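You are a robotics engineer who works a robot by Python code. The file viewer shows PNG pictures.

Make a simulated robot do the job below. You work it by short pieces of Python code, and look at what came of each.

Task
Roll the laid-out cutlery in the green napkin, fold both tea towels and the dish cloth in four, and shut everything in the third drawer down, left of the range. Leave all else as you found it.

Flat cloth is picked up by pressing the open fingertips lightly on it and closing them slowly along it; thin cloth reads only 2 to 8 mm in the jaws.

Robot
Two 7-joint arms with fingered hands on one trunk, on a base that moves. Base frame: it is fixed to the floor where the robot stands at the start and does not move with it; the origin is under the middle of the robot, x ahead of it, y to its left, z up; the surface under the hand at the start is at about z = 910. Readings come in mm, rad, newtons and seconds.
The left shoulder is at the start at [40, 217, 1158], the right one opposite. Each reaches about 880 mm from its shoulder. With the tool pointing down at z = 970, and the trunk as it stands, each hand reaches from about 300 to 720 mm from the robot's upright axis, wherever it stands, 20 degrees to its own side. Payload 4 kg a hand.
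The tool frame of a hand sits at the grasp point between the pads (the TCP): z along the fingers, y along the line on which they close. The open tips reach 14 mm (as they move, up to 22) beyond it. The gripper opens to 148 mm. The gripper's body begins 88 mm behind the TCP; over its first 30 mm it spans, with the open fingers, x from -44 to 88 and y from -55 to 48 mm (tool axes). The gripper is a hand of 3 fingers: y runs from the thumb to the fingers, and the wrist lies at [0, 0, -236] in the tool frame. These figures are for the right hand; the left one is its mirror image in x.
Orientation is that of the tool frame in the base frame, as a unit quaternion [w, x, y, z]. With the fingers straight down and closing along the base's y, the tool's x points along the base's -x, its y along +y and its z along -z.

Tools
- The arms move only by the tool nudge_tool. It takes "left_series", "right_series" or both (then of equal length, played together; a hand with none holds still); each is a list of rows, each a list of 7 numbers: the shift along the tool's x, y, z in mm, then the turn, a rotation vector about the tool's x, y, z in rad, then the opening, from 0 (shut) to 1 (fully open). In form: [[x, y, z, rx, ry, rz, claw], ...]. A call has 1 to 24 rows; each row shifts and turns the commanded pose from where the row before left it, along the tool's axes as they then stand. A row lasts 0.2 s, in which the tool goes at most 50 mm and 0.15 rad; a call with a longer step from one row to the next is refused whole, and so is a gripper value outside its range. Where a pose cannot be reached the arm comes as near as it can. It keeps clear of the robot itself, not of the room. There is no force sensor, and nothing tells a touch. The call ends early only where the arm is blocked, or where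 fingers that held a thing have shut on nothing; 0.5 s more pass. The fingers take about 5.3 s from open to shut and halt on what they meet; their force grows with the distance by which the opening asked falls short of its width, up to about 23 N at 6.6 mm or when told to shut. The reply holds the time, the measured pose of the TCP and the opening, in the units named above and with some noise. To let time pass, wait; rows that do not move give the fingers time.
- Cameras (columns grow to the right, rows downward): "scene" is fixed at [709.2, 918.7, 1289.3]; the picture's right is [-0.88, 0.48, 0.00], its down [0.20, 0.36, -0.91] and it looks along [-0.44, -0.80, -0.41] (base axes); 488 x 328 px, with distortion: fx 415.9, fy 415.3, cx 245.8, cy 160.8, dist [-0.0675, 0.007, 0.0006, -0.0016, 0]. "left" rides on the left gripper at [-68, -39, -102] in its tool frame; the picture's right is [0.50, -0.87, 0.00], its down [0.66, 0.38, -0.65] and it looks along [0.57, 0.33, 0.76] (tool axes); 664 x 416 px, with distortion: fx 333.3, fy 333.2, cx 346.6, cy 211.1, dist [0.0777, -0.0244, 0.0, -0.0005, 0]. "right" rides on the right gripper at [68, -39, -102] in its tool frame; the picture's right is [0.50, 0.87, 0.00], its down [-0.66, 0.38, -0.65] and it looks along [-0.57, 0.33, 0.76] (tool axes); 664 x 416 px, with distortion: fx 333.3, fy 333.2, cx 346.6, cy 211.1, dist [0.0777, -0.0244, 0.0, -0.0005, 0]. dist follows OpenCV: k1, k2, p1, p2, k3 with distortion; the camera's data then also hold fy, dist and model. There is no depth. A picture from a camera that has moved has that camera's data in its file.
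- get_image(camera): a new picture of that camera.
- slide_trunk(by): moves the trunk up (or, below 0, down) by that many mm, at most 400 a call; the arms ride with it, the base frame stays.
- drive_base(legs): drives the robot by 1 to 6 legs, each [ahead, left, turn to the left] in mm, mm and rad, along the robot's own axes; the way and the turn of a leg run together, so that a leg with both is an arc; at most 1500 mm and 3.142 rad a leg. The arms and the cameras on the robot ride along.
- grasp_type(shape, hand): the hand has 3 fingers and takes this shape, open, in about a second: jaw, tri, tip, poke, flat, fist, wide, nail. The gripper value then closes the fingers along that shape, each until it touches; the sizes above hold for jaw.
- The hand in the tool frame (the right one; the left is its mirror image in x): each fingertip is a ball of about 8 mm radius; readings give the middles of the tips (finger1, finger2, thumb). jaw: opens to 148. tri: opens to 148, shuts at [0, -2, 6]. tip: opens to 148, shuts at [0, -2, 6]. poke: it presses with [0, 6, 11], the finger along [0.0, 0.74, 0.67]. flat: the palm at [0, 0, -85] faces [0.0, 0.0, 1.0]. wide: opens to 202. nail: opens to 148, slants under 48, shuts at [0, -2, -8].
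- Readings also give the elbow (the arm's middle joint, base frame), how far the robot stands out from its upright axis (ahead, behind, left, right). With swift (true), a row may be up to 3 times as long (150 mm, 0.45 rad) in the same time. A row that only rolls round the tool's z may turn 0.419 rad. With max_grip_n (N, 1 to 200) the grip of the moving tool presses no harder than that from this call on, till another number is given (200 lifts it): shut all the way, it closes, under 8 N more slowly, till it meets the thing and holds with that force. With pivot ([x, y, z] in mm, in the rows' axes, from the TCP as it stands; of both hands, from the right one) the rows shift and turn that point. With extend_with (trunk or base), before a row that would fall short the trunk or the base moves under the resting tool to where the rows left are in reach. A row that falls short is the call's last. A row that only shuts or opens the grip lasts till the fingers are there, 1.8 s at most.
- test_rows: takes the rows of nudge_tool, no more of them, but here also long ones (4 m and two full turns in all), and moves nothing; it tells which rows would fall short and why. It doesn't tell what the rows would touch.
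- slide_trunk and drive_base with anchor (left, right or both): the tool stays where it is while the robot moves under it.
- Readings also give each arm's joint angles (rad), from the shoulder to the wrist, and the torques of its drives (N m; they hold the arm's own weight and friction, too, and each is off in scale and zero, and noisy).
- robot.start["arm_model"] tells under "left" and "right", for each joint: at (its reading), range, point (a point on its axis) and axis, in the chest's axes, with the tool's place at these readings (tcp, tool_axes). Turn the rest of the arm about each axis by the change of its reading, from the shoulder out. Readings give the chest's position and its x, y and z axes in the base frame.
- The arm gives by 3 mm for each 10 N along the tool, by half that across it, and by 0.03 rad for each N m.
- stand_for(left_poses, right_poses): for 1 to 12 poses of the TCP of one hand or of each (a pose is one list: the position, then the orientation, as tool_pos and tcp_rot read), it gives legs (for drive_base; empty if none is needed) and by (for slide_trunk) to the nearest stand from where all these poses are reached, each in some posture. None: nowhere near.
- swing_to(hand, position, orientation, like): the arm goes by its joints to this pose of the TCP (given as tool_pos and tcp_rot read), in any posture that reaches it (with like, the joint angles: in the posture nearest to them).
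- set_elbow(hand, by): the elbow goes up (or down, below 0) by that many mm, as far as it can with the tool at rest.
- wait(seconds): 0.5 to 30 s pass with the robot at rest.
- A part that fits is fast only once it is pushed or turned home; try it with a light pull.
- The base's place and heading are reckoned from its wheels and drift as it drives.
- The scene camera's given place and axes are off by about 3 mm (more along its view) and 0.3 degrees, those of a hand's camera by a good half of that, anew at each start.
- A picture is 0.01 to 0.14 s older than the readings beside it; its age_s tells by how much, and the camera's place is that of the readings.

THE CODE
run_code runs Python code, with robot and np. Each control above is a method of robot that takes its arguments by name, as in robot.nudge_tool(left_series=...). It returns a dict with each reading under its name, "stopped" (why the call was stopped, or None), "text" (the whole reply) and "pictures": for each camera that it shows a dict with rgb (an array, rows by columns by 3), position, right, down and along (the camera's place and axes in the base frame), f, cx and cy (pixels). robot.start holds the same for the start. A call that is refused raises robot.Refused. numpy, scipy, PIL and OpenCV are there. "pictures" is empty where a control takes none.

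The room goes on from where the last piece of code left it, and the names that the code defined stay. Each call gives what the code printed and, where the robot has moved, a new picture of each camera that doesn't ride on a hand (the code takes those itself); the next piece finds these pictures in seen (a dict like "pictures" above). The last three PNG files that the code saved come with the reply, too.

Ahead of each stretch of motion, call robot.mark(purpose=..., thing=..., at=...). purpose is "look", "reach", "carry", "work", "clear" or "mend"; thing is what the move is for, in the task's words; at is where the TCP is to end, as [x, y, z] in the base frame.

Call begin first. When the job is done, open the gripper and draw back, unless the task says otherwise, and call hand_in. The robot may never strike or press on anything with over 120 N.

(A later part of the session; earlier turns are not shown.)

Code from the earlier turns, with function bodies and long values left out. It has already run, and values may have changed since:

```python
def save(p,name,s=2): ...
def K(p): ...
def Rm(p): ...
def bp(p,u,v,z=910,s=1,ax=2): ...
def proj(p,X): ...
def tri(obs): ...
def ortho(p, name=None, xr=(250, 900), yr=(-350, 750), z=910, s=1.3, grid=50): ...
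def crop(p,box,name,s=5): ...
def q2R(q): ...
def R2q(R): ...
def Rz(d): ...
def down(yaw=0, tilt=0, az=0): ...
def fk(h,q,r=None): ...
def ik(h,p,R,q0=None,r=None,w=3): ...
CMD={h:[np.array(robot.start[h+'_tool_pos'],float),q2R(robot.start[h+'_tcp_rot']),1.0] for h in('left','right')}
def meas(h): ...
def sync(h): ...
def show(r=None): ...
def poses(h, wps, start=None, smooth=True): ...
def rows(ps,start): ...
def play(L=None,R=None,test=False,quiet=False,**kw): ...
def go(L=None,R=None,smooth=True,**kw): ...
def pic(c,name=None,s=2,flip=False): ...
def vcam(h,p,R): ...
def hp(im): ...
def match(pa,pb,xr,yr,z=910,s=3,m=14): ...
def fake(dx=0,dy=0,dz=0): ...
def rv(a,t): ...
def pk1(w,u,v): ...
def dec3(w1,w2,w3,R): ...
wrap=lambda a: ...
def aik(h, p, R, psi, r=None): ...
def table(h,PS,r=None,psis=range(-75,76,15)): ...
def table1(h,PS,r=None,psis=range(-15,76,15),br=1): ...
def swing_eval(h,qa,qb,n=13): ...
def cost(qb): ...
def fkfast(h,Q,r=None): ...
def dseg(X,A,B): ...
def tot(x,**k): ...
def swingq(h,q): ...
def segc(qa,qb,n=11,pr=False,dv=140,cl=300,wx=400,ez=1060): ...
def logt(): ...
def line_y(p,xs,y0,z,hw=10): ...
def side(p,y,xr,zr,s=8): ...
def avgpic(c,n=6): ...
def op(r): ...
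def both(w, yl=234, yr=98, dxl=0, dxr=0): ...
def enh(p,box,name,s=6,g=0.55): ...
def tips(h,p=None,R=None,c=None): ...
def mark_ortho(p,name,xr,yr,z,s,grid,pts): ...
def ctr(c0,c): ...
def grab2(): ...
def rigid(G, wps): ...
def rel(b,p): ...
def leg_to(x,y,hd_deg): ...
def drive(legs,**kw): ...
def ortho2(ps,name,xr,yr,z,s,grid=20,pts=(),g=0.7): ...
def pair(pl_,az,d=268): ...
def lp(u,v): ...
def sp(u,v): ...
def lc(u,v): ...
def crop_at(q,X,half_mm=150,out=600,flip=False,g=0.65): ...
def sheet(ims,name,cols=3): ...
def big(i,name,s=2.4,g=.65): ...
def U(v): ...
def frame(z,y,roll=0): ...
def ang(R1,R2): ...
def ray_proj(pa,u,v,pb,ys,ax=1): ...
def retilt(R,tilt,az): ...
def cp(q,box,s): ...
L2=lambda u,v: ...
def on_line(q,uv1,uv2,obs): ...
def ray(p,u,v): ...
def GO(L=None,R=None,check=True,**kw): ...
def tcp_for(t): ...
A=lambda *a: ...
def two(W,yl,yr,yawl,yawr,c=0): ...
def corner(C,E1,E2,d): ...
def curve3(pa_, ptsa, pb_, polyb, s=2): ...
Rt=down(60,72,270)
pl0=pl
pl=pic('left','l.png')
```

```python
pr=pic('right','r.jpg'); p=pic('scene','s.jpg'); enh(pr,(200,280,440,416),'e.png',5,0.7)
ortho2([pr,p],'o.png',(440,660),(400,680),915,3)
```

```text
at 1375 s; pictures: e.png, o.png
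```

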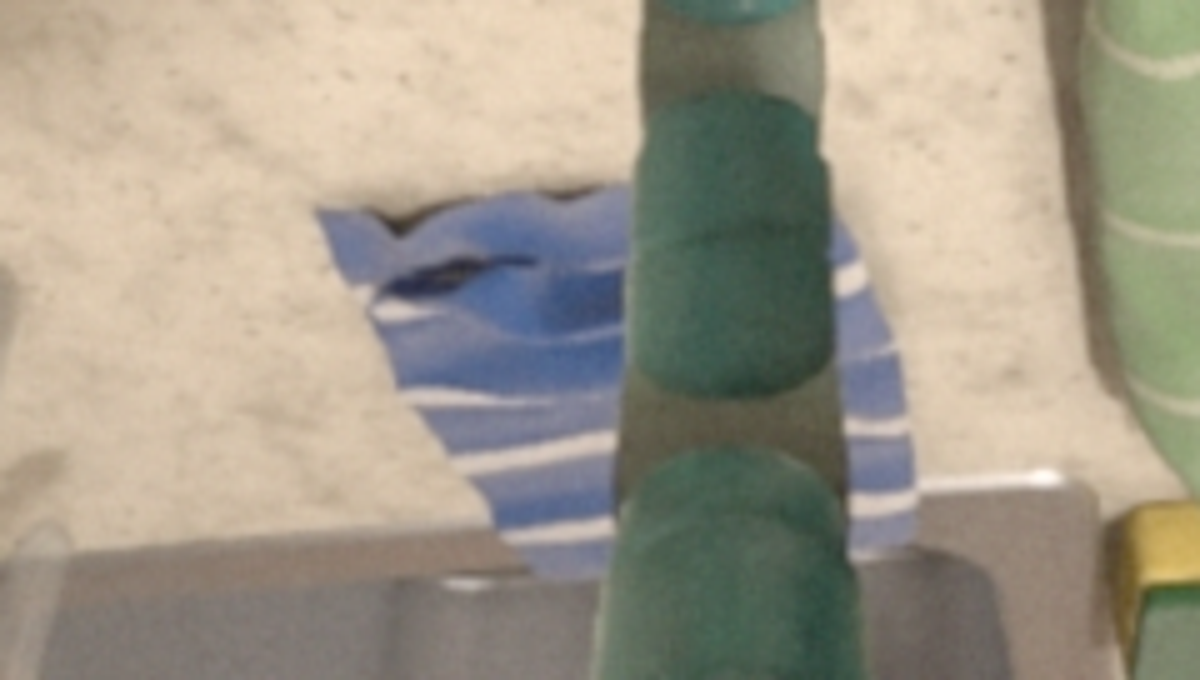

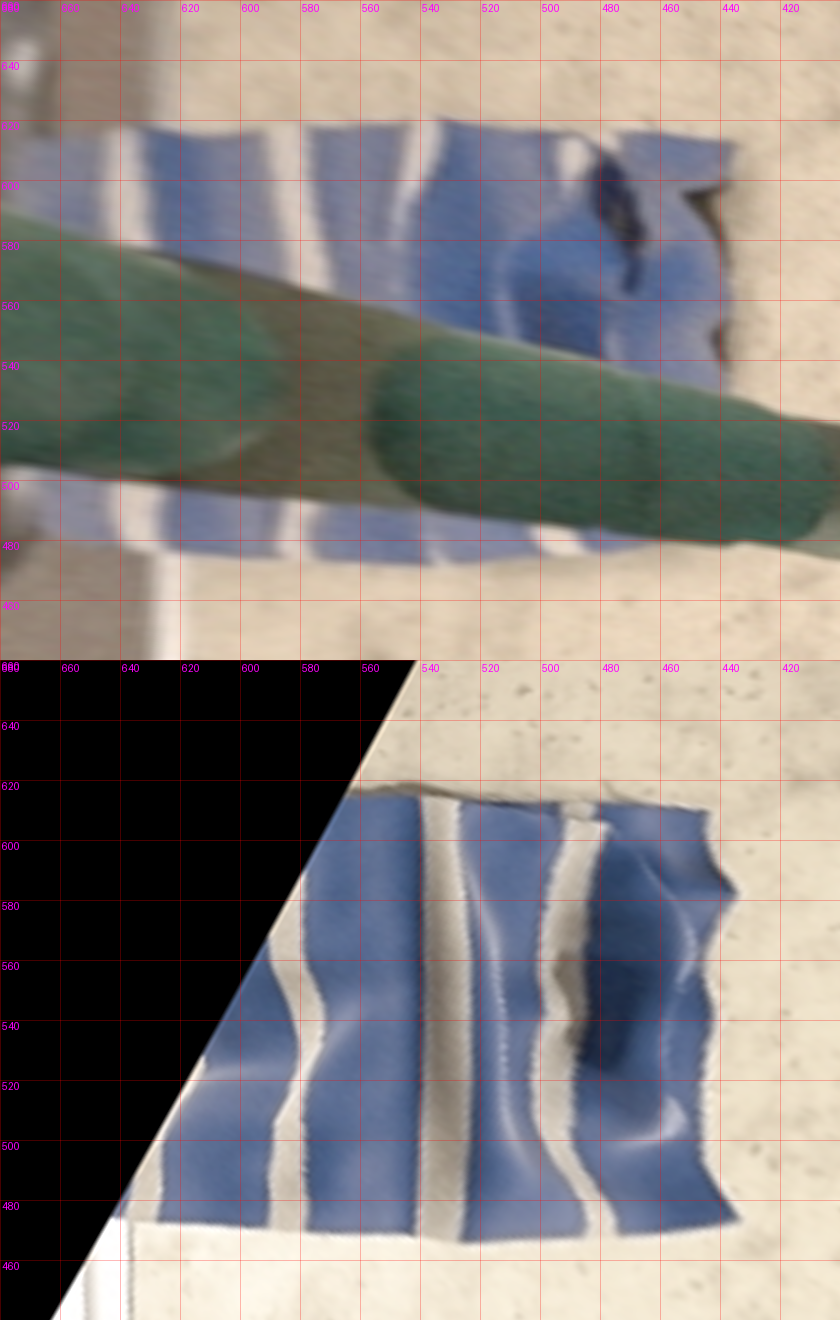

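```python
show()
p=pic('scene','s.png'); pl=pic('left','l.png'); pr=pic('right','r.png')
```

```text
L [543.1 680.7 919.3] err [0.1 0.2 0.3] [ 0.2 -0.1  0.2] w 15.8 q [ 1.17  0.92 -1.4   1.05 -0.91  1.64 -1.22] elb [268.0, 910.0, 1068.0]
R [ 448.6  140.8 1049.7] err [-1.4  0.8 -0.3] [ 0.1 -0.2 -0.2] w 51.6 q [ 2.2   0.89 -2.02  1.9  -1.77  1.81  1.04] elb [249.0, -62.0, 1294.0]
t 1374.7 stopped None base [-0.0, 426.0, 0.001] chest [4.0, 422.3, 1157.3]
at 1375 s; pictures: s.png, l.png, r.png
```

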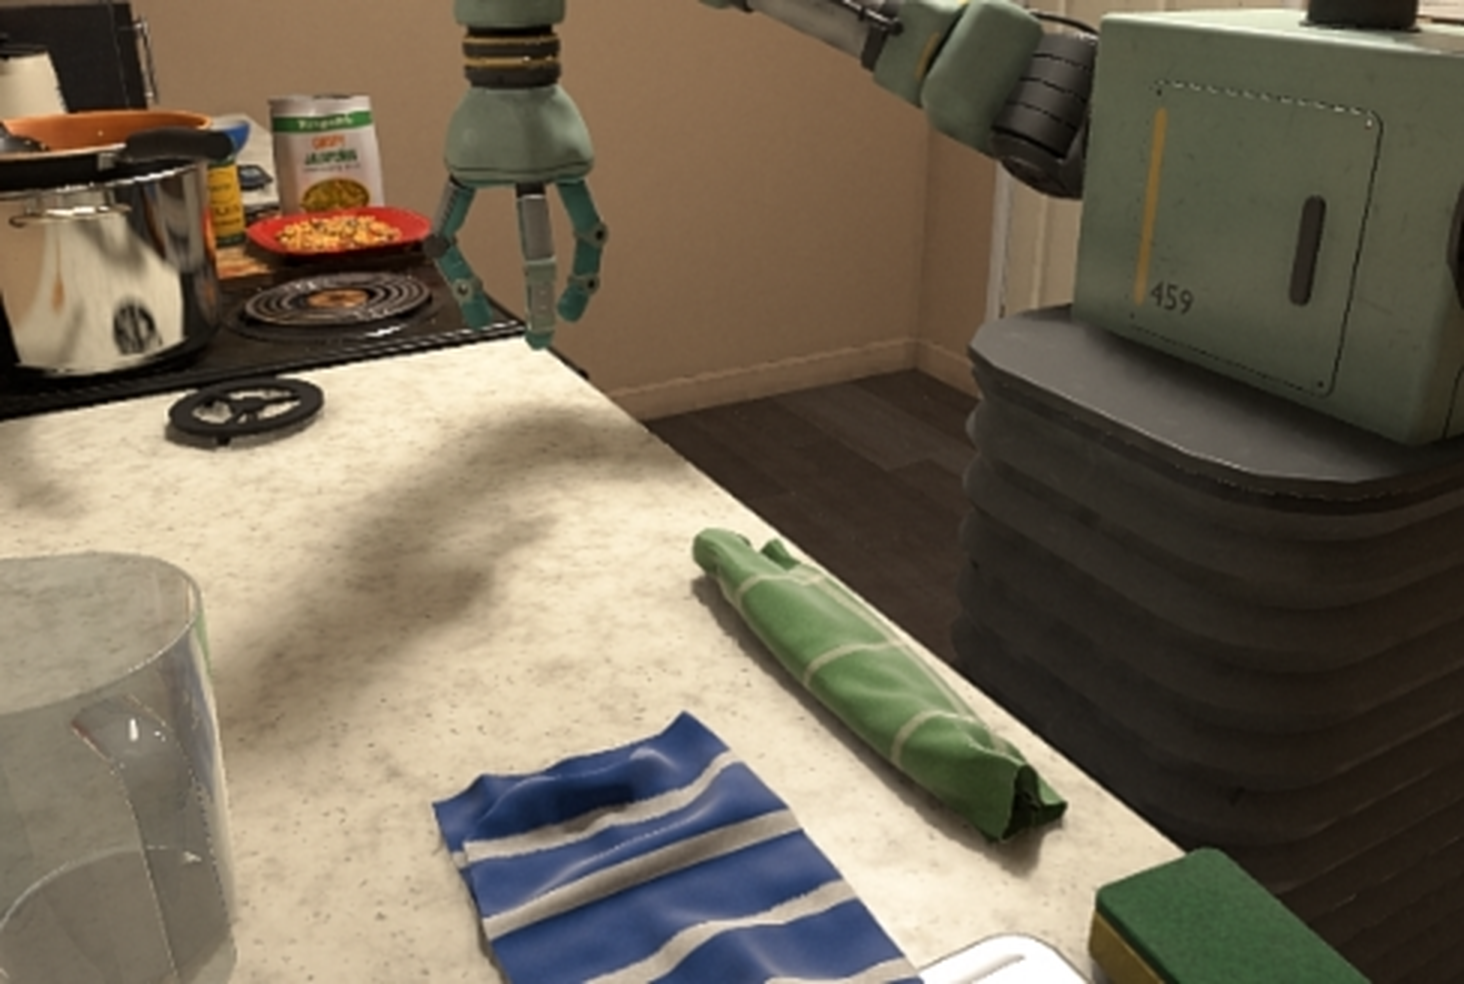

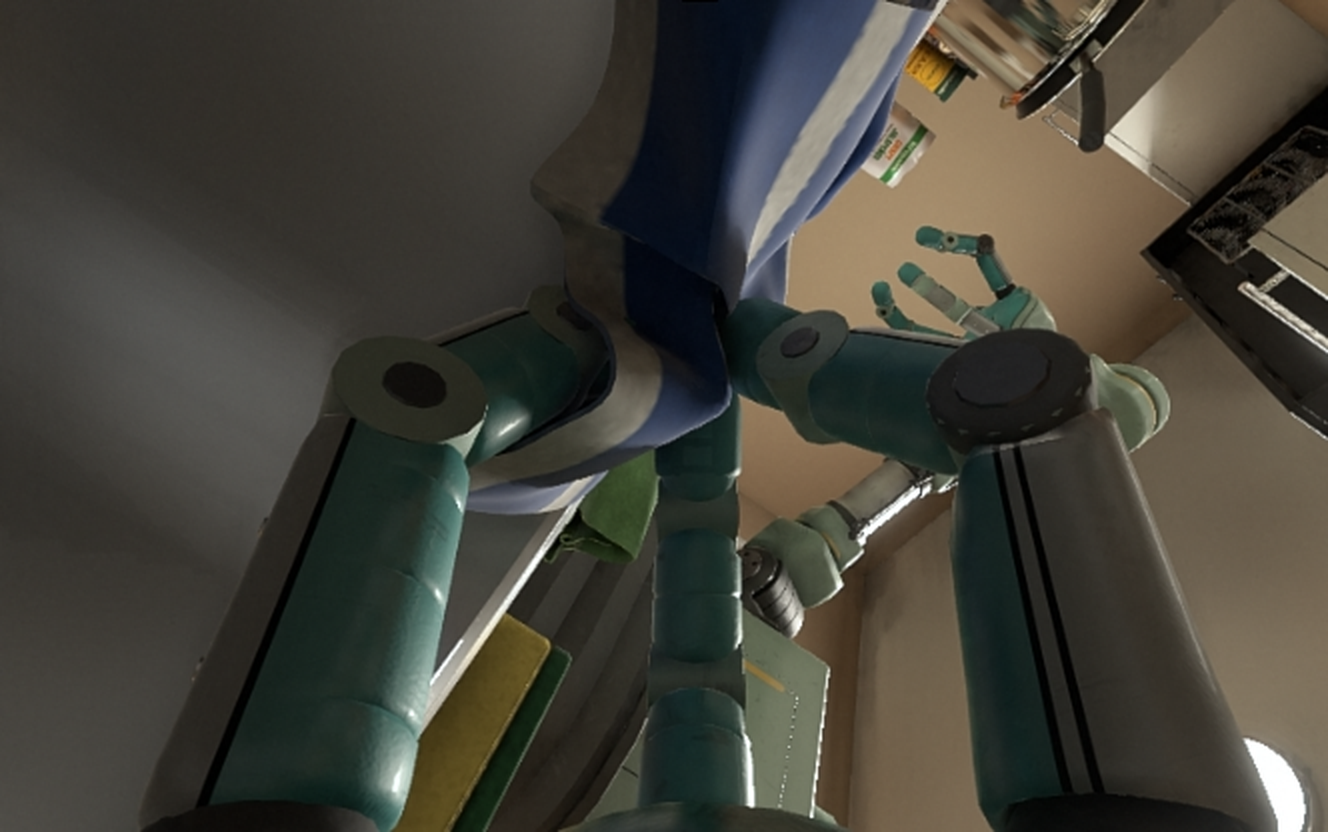

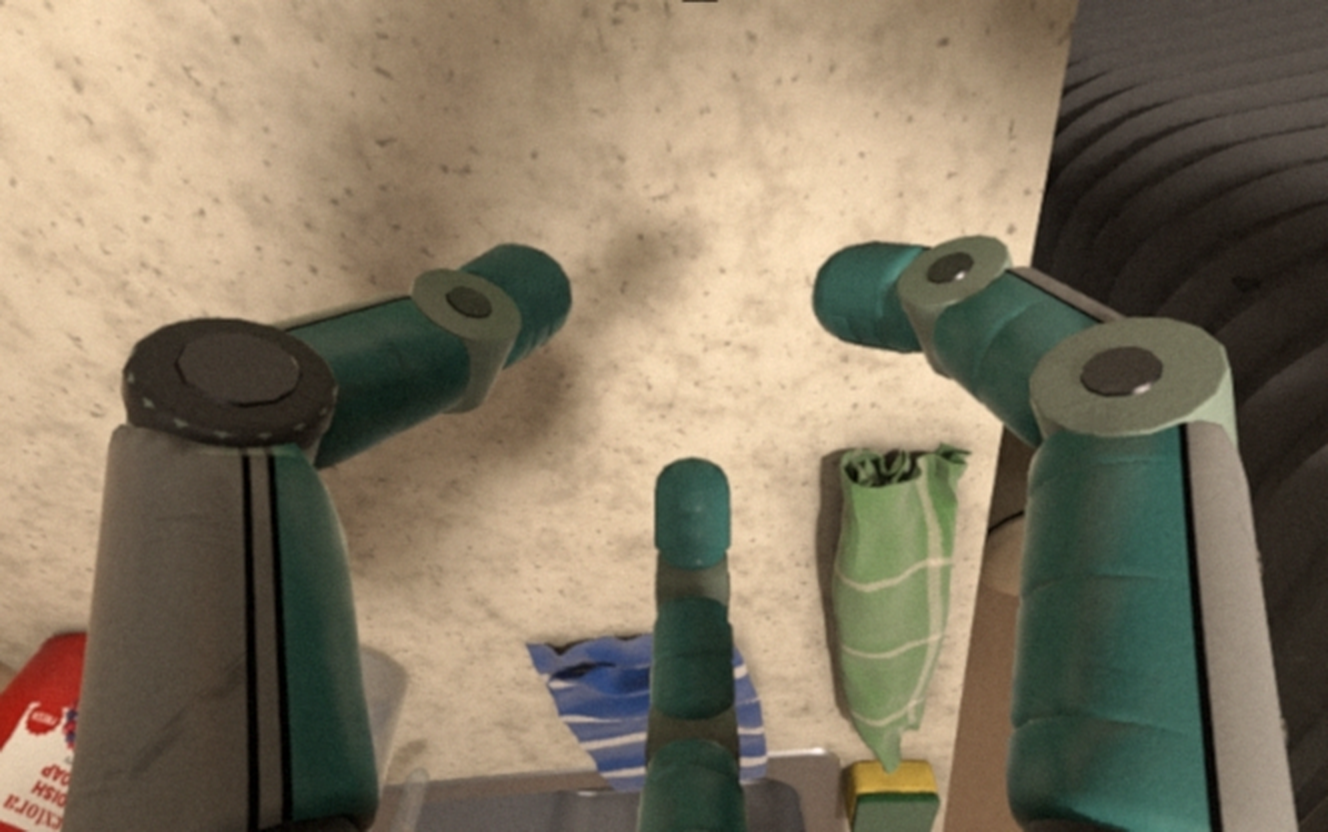

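```python
import io,contextlib
def Rfold(th,yaw=60):
    t=90-th
    return down(yaw,abs(t),270 if t>=0 else 90)
def arc(thend,yf=580,r=100,zf=916):
    W=[]
    for a,th,rr,n in [(30,40,100,3),(60,62,99,3),(90,88,98,3),(120,88+(thend-88)*.45,96,3),(145,88+(thend-88)*.8,96,3),(160,thend,98,3)]:
        W.append((A(544,yf+rr*np.cos(np.radians(a)),zf+rr*np.sin(np.radians(a))),Rfold(th),0,n))
    return W
for te in (125,135,145,155):
    W=arc(te)
    print(te,[np.round(w[0]) for w in W][-1])
    try:
        rt=go(L=W,test=True,swift=True)
    except Exception as e: print('ERR',e)
```

```text
125 [544. 488. 950.]
left rows 18 max step 18.4 0.151
every row is in reach
left fingertips at the last pose, as now bent (base frame): [[544.0, 497.0, 953.0], [537.0, 485.0, 945.0], [554.0, 485.0, 945.0]]
135 [544. 488. 950.]
left rows 18 max step 18.4 0.151
every row is in reach
left fingertips at the last pose, as now bent (base frame): [[544.0, 497.0, 955.0], [537.0, 486.0, 945.0], [554.0, 486.0, 944.0]]
145 [544. 488. 950.]
left rows 18 max step 18.4 0.151
every row is in reach
left fingertips at the last pose, as now bent (base frame): [[544.0, 496.0, 956.0], [537.0, 488.0, 944.0], [554.0, 487.0, 944.0]]
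155 [544. 488. 950.]
left rows 18 max step 18.4 0.175
every row is in reach
left fingertips at the last pose, as now bent (base frame): [[544.0, 495.0, 957.0], [537.0, 489.0, 944.0], [554.0, 488.0, 944.0]]
at 1375 s; pictures: scene
```

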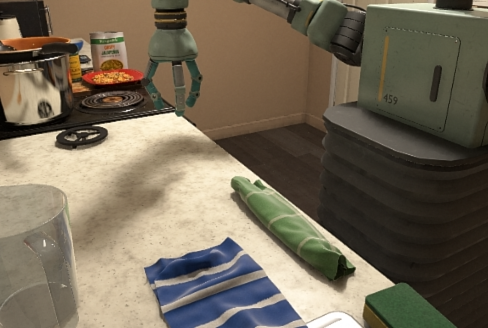

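```python
robot.mark(purpose='work',thing='dish cloth',at=[544,490,950])
W=arc(145)[:5]
GO(L=W,swift=True,max_grip_n=12)
p=pic('scene','s.png'); pl=pic('left','l.png'); pr=pic('right','r.png')
```

```text
L [543.7 501.3 971.8] err [-0.3  -0.06  0.74] [ 0.1  0.  -0.3] w 14.9 q [ 1.91 -0.21 -2.31  1.1  -1.98  2.16 -0.23] elb [379.0, 541.0, 1257.0]
R [ 448.6  139.4 1049.4] err [-1.4 -0.6 -0.6] [ 0.1 -0.3 -0.2] w 51.6 q [ 2.2   0.89 -2.02  1.9  -1.77  1.81  1.04] elb [249.0, -62.0, 1295.0]
t 1379.2 stopped None base [-0.0, 426.0, 0.001] chest [4.4, 419.9, 1157.3]
at 1379 s; pictures: scene, s.png, l.png, r.png
```

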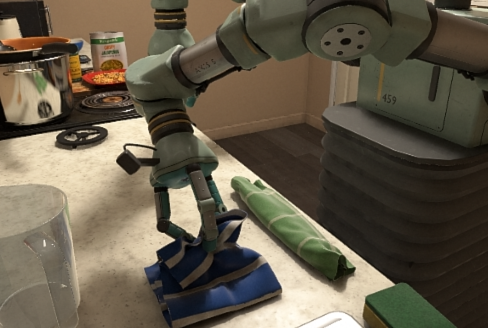

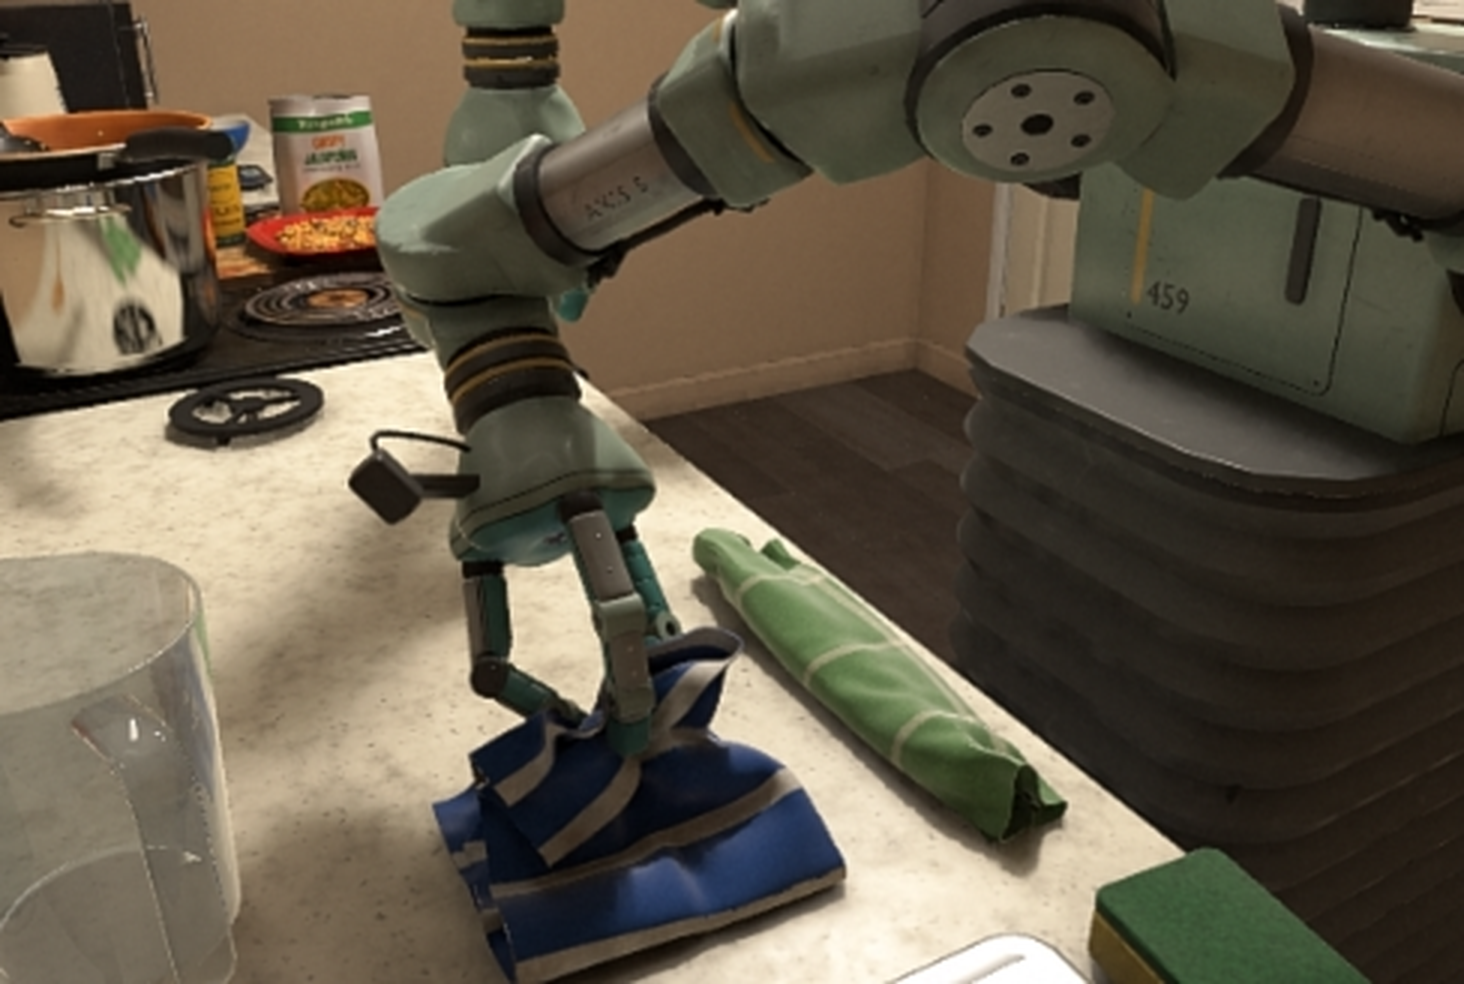

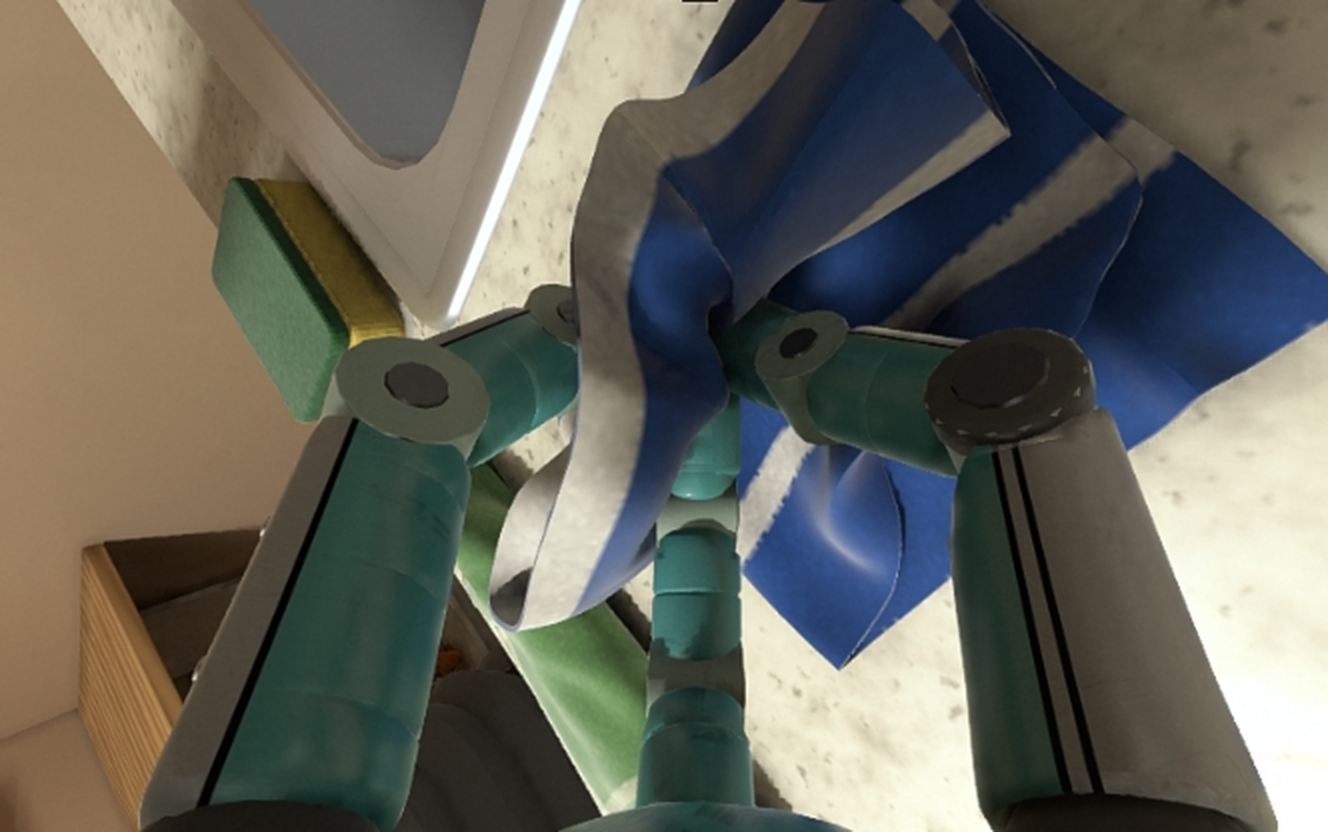

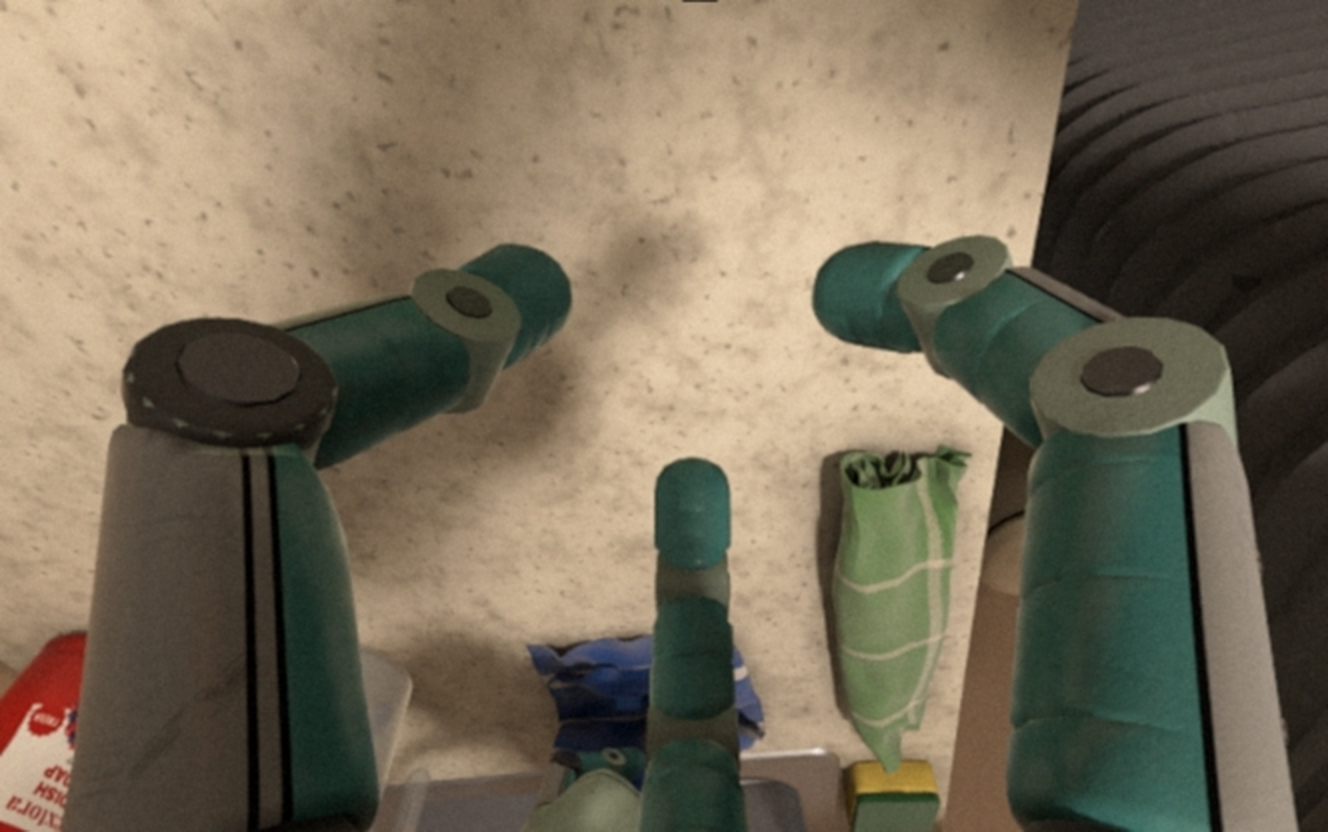

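```python
q=avgpic('scene',6)
enh(q,(135,195,295,328),'z.png',8,0.7)
for n,(u,v) in dict(fn=(845,885),ff=(515,985),rf=(433,803)).items(): print(n,bp(p,u,v,914,3))
print('lower corners from left cam', bp(pl,842,667,914,2), bp(pl,1328,300,914,2))
```

```text
fn [470.57 581.54 914.  ]
ff [613.22 566.38 914.  ]
rf [609.02 443.19 914.  ]
lower corners from left cam [478.31 437.71 914.  ] [611.83 440.88 914.  ]
at 1379 s; pictures: z.png
```

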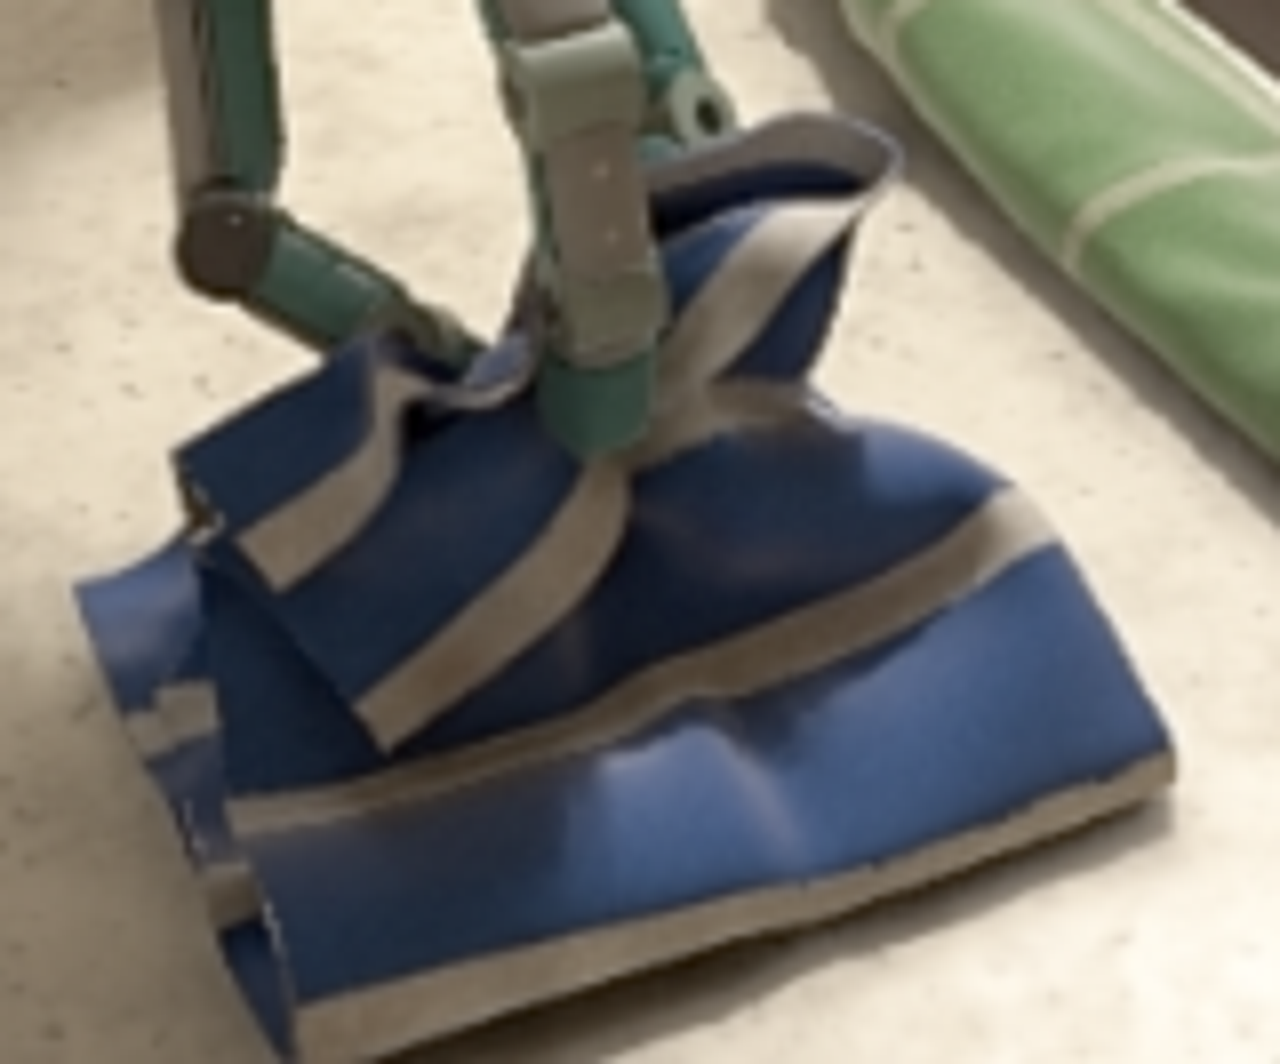

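```python
for th in (165,160,155):
    W=[(A(545,492,966),Rfold((134+th)/2),0,3),(A(546,483,958),Rfold(th),0,3)]
    rt=go(L=W,test=True,swift=True)
    if 'every row' in rt['text']: break
GO(L=W,swift=True,max_grip_n=12)
p=pic('scene','s.jpg'); pl=pic('left','l.png'); pr=pic('right','r.jpg')
q=avgpic('scene',6)
enh(q,(135,195,295,328),'z.png',8,0.7)
```

```text
left rows 6 max step 4.2 0.093
left hand would fall short: row 5, 6 (row 5: joint 2, 6 at its end (1 is at the shoulder); short by 5.0 mm and 0.087 rad; no clear posture reaches the last pose from here; it does with the base 0.0 mm ahead and -100.0 to the left; it does with the tool turned by [-0.122, -0.052, -0.227] rad about the base axes; with extend_with the robot looks for a place from which the rows are in reach)
left fingertips at the last pose, as now bent (base frame): [[546.0, 489.0, 967.0], [539.0, 485.0, 953.0], [555.0, 485.0, 953.0]]
left rows 6 max step 4.2 0.078
left hand would fall short: row 6 (row 6: joint 2, 6 at its end (1 is at the shoulder); short by 5.0 mm and 0.07 rad; no clear posture reaches the last pose from here; it does with the base 100.0 mm ahead and 0.0 to the left; it does with the tool turned by [-0.122, -0.07, -0.209] rad about the base axes; with extend_with the robot looks for a place from which the rows are in reach)
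left fingertips at the last pose, as now bent (base frame): [[546.0, 489.0, 966.0], [539.0, 484.0, 953.0], [555.0, 484.0, 953.0]]
left rows 6 max step 4.2 0.063
left hand would fall short: row 6 (row 6: joint 2, 5, 6 at its end (1 is at the shoulder); short by 3.0 mm and 0.035 rad; no clear posture reaches the last pose from here; it does with the base 100.0 mm ahead and 0.0 to the left; it does with the tool turned by [-0.122, -0.105, -0.209] rad about the base axes; with extend_with the robot looks for a place from which the rows are in reach)
left fingertips at the last pose, as now bent (base frame): [[546.0, 490.0, 966.0], [539.0, 484.0, 953.0], [555.0, 484.0, 953.0]]
left rows 6 max step 4.2 0.063
left hand would fall short: row 6 (row 6: joint 2, 5, 6 at its end (1 is at the shoulder); short by 3.0 mm and 0.035 rad; no clear posture reaches the last pose from here; it does with the base 100.0 mm ahead and 0.0 to the left; it does with the tool turned by [-0.122, -0.105, -0.209] rad about the base axes; with extend_with the robot looks for a place from which the rows are in reach)
left fingertips at the last pose, as now bent (base frame): [[546.0, 490.0, 966.0], [539.0, 484.0, 953.0], [555.0, 484.0, 953.0]]

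Traceback (most recent call last):
  File "code413", line 5, in <module>
    GO(L=W,swift=True,max_grip_n=12)
    ~~^^^^^^^^^^^^^^^^^^^^^^^^^^^^^^
  File "code255", line 12, in GO
    print(buf.getvalue()); raise RuntimeError('not in reach')
                           ^^^^^^^^^^^^^^^^^^^^^^^^^^^^^^^^^^
RuntimeError: not in reach
at 1379 s; pictures: scene
```

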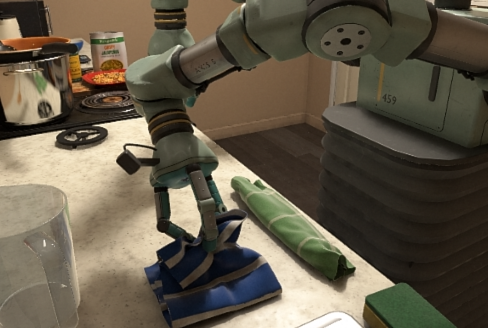

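```python
ok=False
for th,yz in ((165,-20),(160,-18),(155,-16),(150,-14)):
    W=[(A(545,492,966),Rz(yz/2)@Rfold((134+th)/2),0,3),(A(546,483,958),Rz(yz)@Rfold(th),0,3)]
    rt=go(L=W,test=True,swift=True)
    if 'every row' in rt['text']: ok=True; break
print(th,yz,ok)
GO(L=W,swift=True,max_grip_n=12)
p=pic('scene','s.jpg'); pl=pic('left','l.png'); pr=pic('right','r.jpg')
q=avgpic('scene',6)
enh(q,(135,195,295,328),'z.png',8,0.7)
```

```text
left rows 6 max step 4.2 0.109
every row is in reach
left fingertips at the last pose, as now bent (base frame): [[548.0, 488.0, 967.0], [540.0, 487.0, 953.0], [555.0, 481.0, 953.0]]
165 -20 True
L [545.6 482.3 958.3] err [-0.4 -0.7  0.3] [ 0.2  0.  -0.1] w 14.2 q [ 1.72 -0.41 -2.41  1.13 -2.77  2.64 -0.61] elb [366.0, 474.0, 1186.0]
R [ 448.7  139.5 1049.3] err [-1.3 -0.5 -0.7] [ 0.1 -0.3 -0.2] w 51.6 q [ 2.2   0.89 -2.02  1.9  -1.77  1.81  1.05] elb [250.0, -61.0, 1295.0]
t 1381.0 stopped None base [-0.0, 426.1, 0.001] chest [4.4, 419.5, 1157.9]
at 1383 s; pictures: scene, l.png, z.png
```

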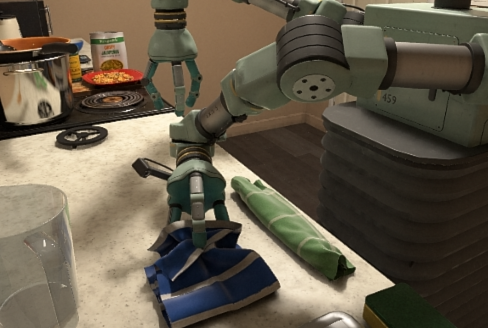

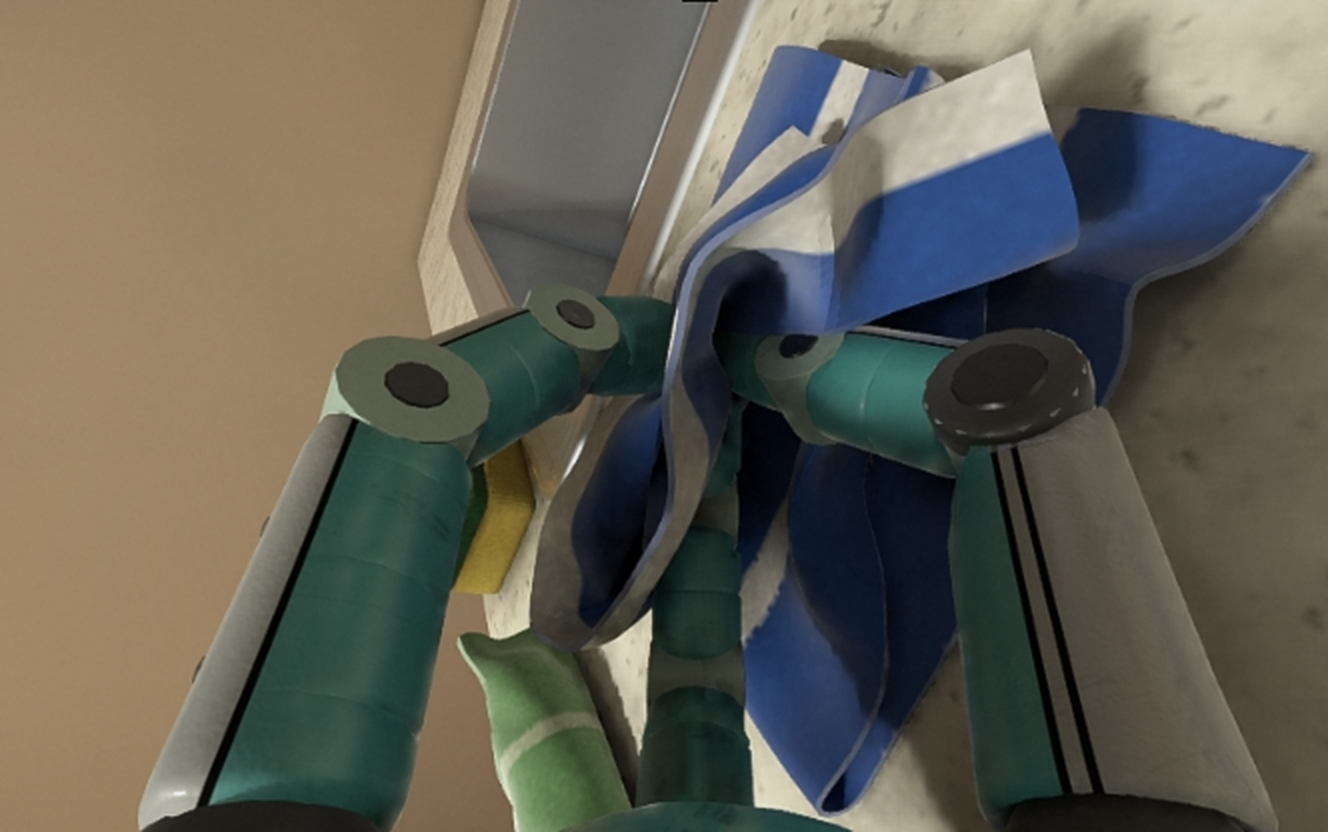

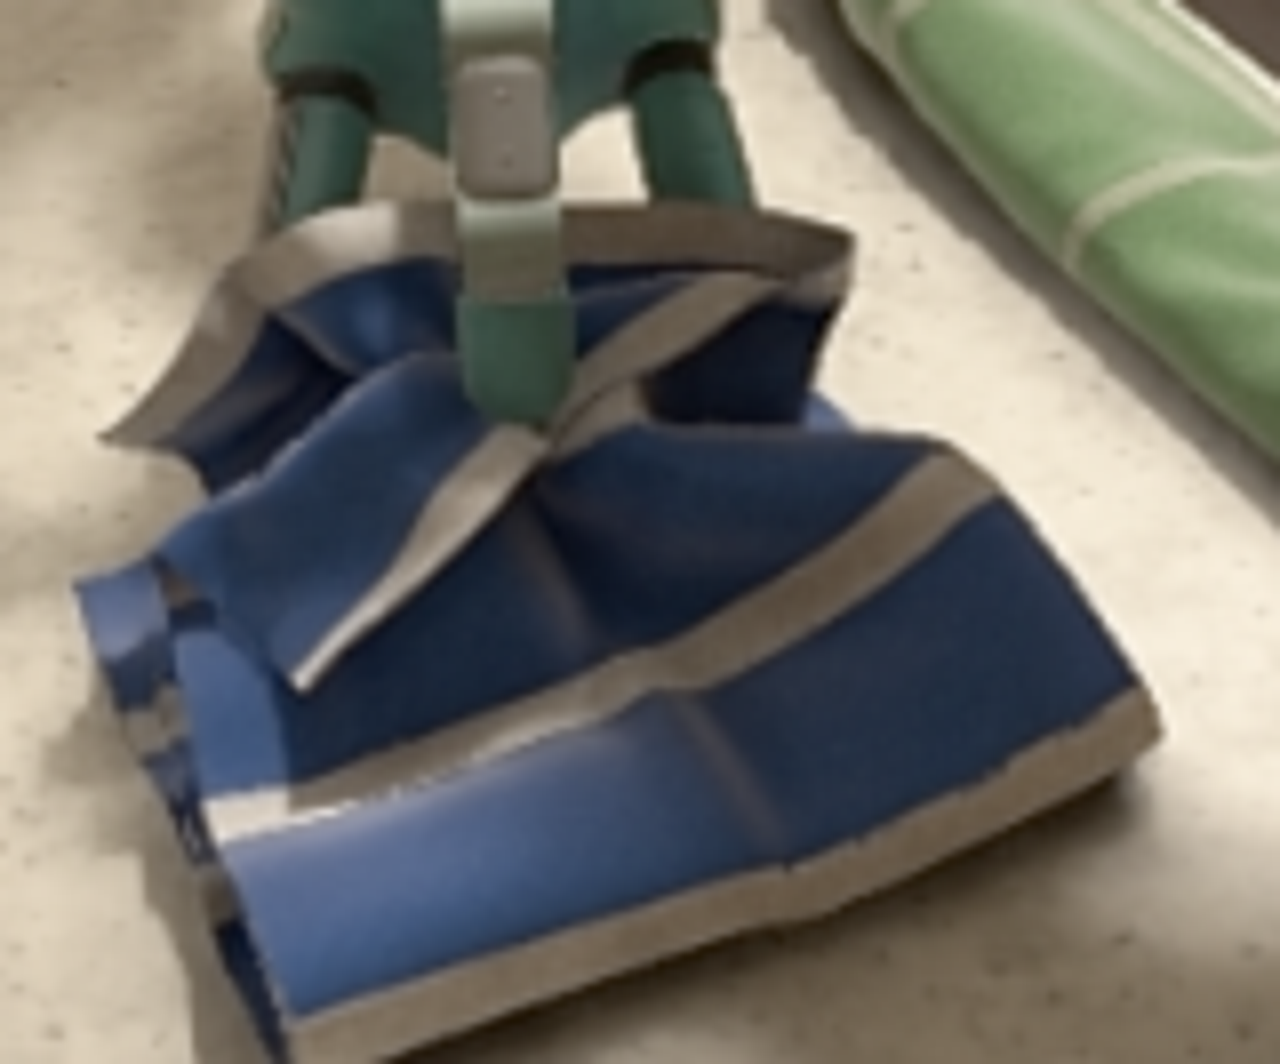

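```python
robot.mark(purpose='clear',thing='dish cloth',at=[546,474,956])
Rt=CMD['left'][1]
GO(L=[(A(546,480,954),Rt,0.15,4),(A(546,474,957),Rt,0.38,6)],smooth=False)
p=pic('scene','s.jpg'); pl=pic('left','l.png'); pr=pic('right','r.jpg')
q=avgpic('scene',6)
enh(q,(135,195,295,328),'z.png',8,0.7)
```

```text
L [545.2 475.  957.8] err [-0.8  1.   0.8] [-0.2  0.3  0. ] w 55.2 q [ 1.71 -0.41 -2.39  1.1  -2.82  2.68 -0.67] elb [365.0, 472.0, 1182.0]
R [ 448.6  139.2 1049.3] err [-1.4 -0.8 -0.7] [ 0.1 -0.3 -0.2] w 51.6 q [ 2.2   0.89 -2.02  1.9  -1.77  1.81  1.04] elb [250.0, -61.0, 1295.0]
t 1385.5 stopped None base [-0.0, 426.0, 0.001] chest [4.1, 419.2, 1156.8]
at 1386 s; pictures: scene, l.png, z.png
```

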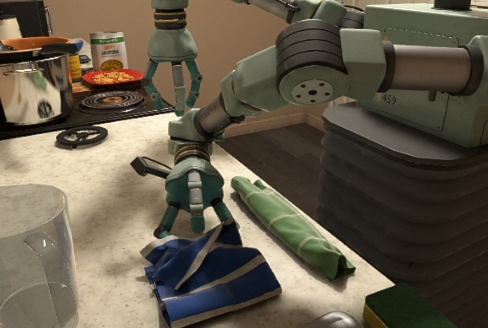

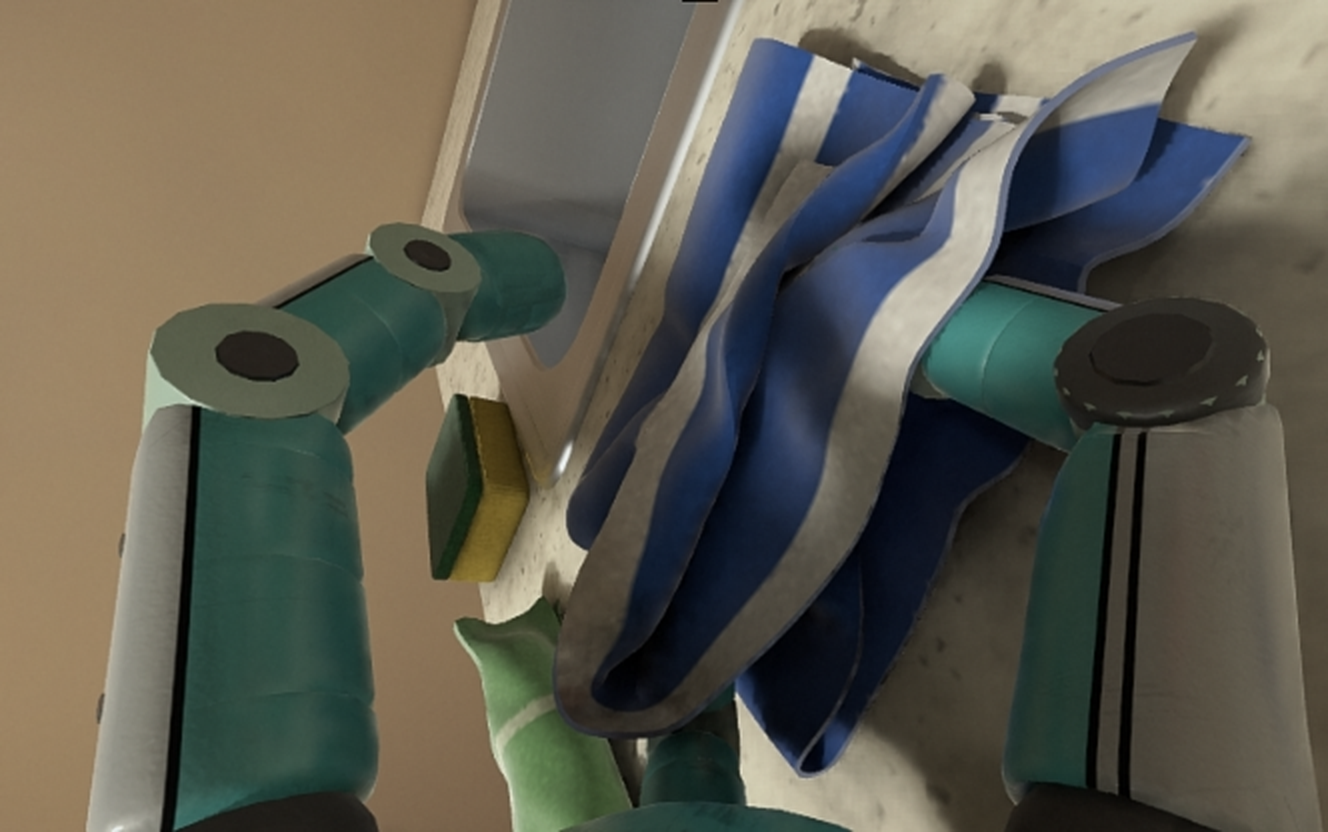

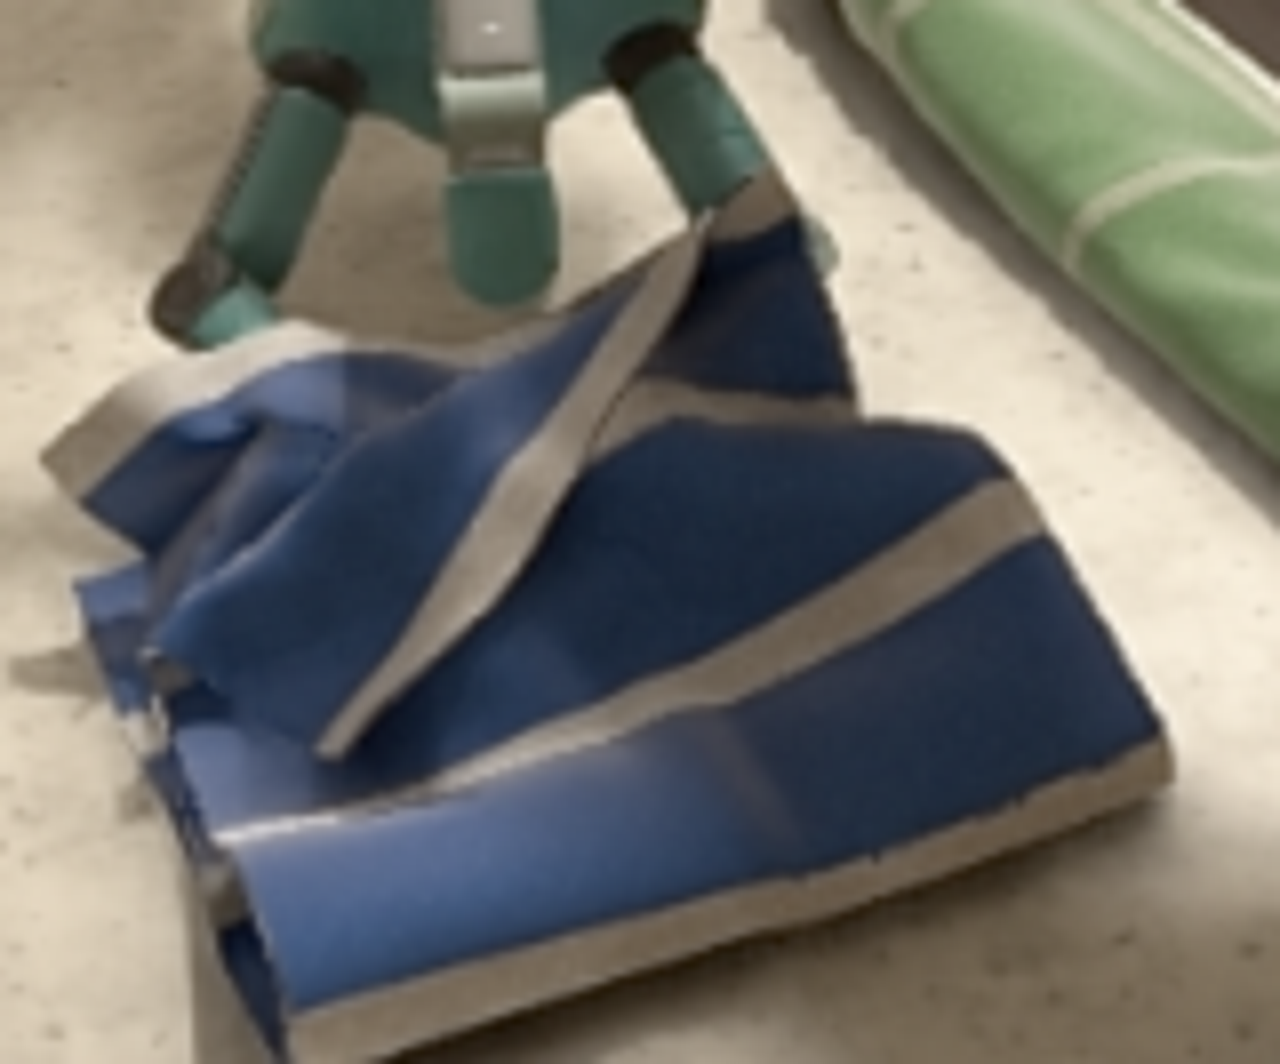

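```python
robot.mark(purpose='clear',thing='dish cloth',at=[545,440,1010])
GO(L=[(A(535,432,958),Rz(-20)@Rfold(160),0.38,5),(A(535,410,985),Rz(-10)@Rfold(130),0.36,4),(A(560,450,1030),Rfold(95),0.3,5)],
   R=[(A(430,50,1080),None,None,5),(None,None,None,9)],swift=True)
p=pic('scene','s.jpg'); pl=pic('left','l.png'); pr=pic('right','r.jpg')
q=avgpic('scene',6)
enh(q,(135,195,295,328),'z.png',8,0.7)
```

```text
left rows 14 max step 18.9 0.138
right rows 14 max step 26.9 0.0
left hand would fall short: row 1, 3, 5 (row 1: joint 2, 5 at its end (1 is at the shoulder); short by 12.0 mm and 0.017 rad; another posture of the arm reaches the last pose; with extend_with the robot looks for a place from which the rows are in reach)
left fingertips at the last pose, as now bent (base frame): [[560.0, 487.0, 1028.0], [529.0, 433.0, 1023.0], [591.0, 433.0, 1023.0]]
right fingertips at the last pose, as now bent (base frame): [[396.0, 38.0, 1073.0], [435.0, 84.0, 1073.0], [455.0, 27.0, 1073.0]]

Traceback (most recent call last):
  File "code416", line 2, in <module>
    GO(L=[(A(535,432,958),Rz(-20)@Rfold(160),0.38,5),(A(535,410,985),Rz(-10)@Rfold(130),0.36,4),(A(560,450,1030),Rfold(95),0.3,5)],
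    ~~^^^^^^^^^^^^^^^^^^^^^^^^^^^^^^^^^^^^^^^^^^^^^^^^^^^^^^^^^^^^^^^^^^^^^^^^^^^^^^^^^^^^^^^^^^^^^^^^^^^^^^^^^^^^^^^^^^^^^^^^^^^^^
  File "code255", line 12, in GO
    print(buf.getvalue()); raise RuntimeError('not in reach')
                           ^^^^^^^^^^^^^^^^^^^^^^^^^^^^^^^^^^
RuntimeError: not in reach
at 1386 s; pictures: scene
```

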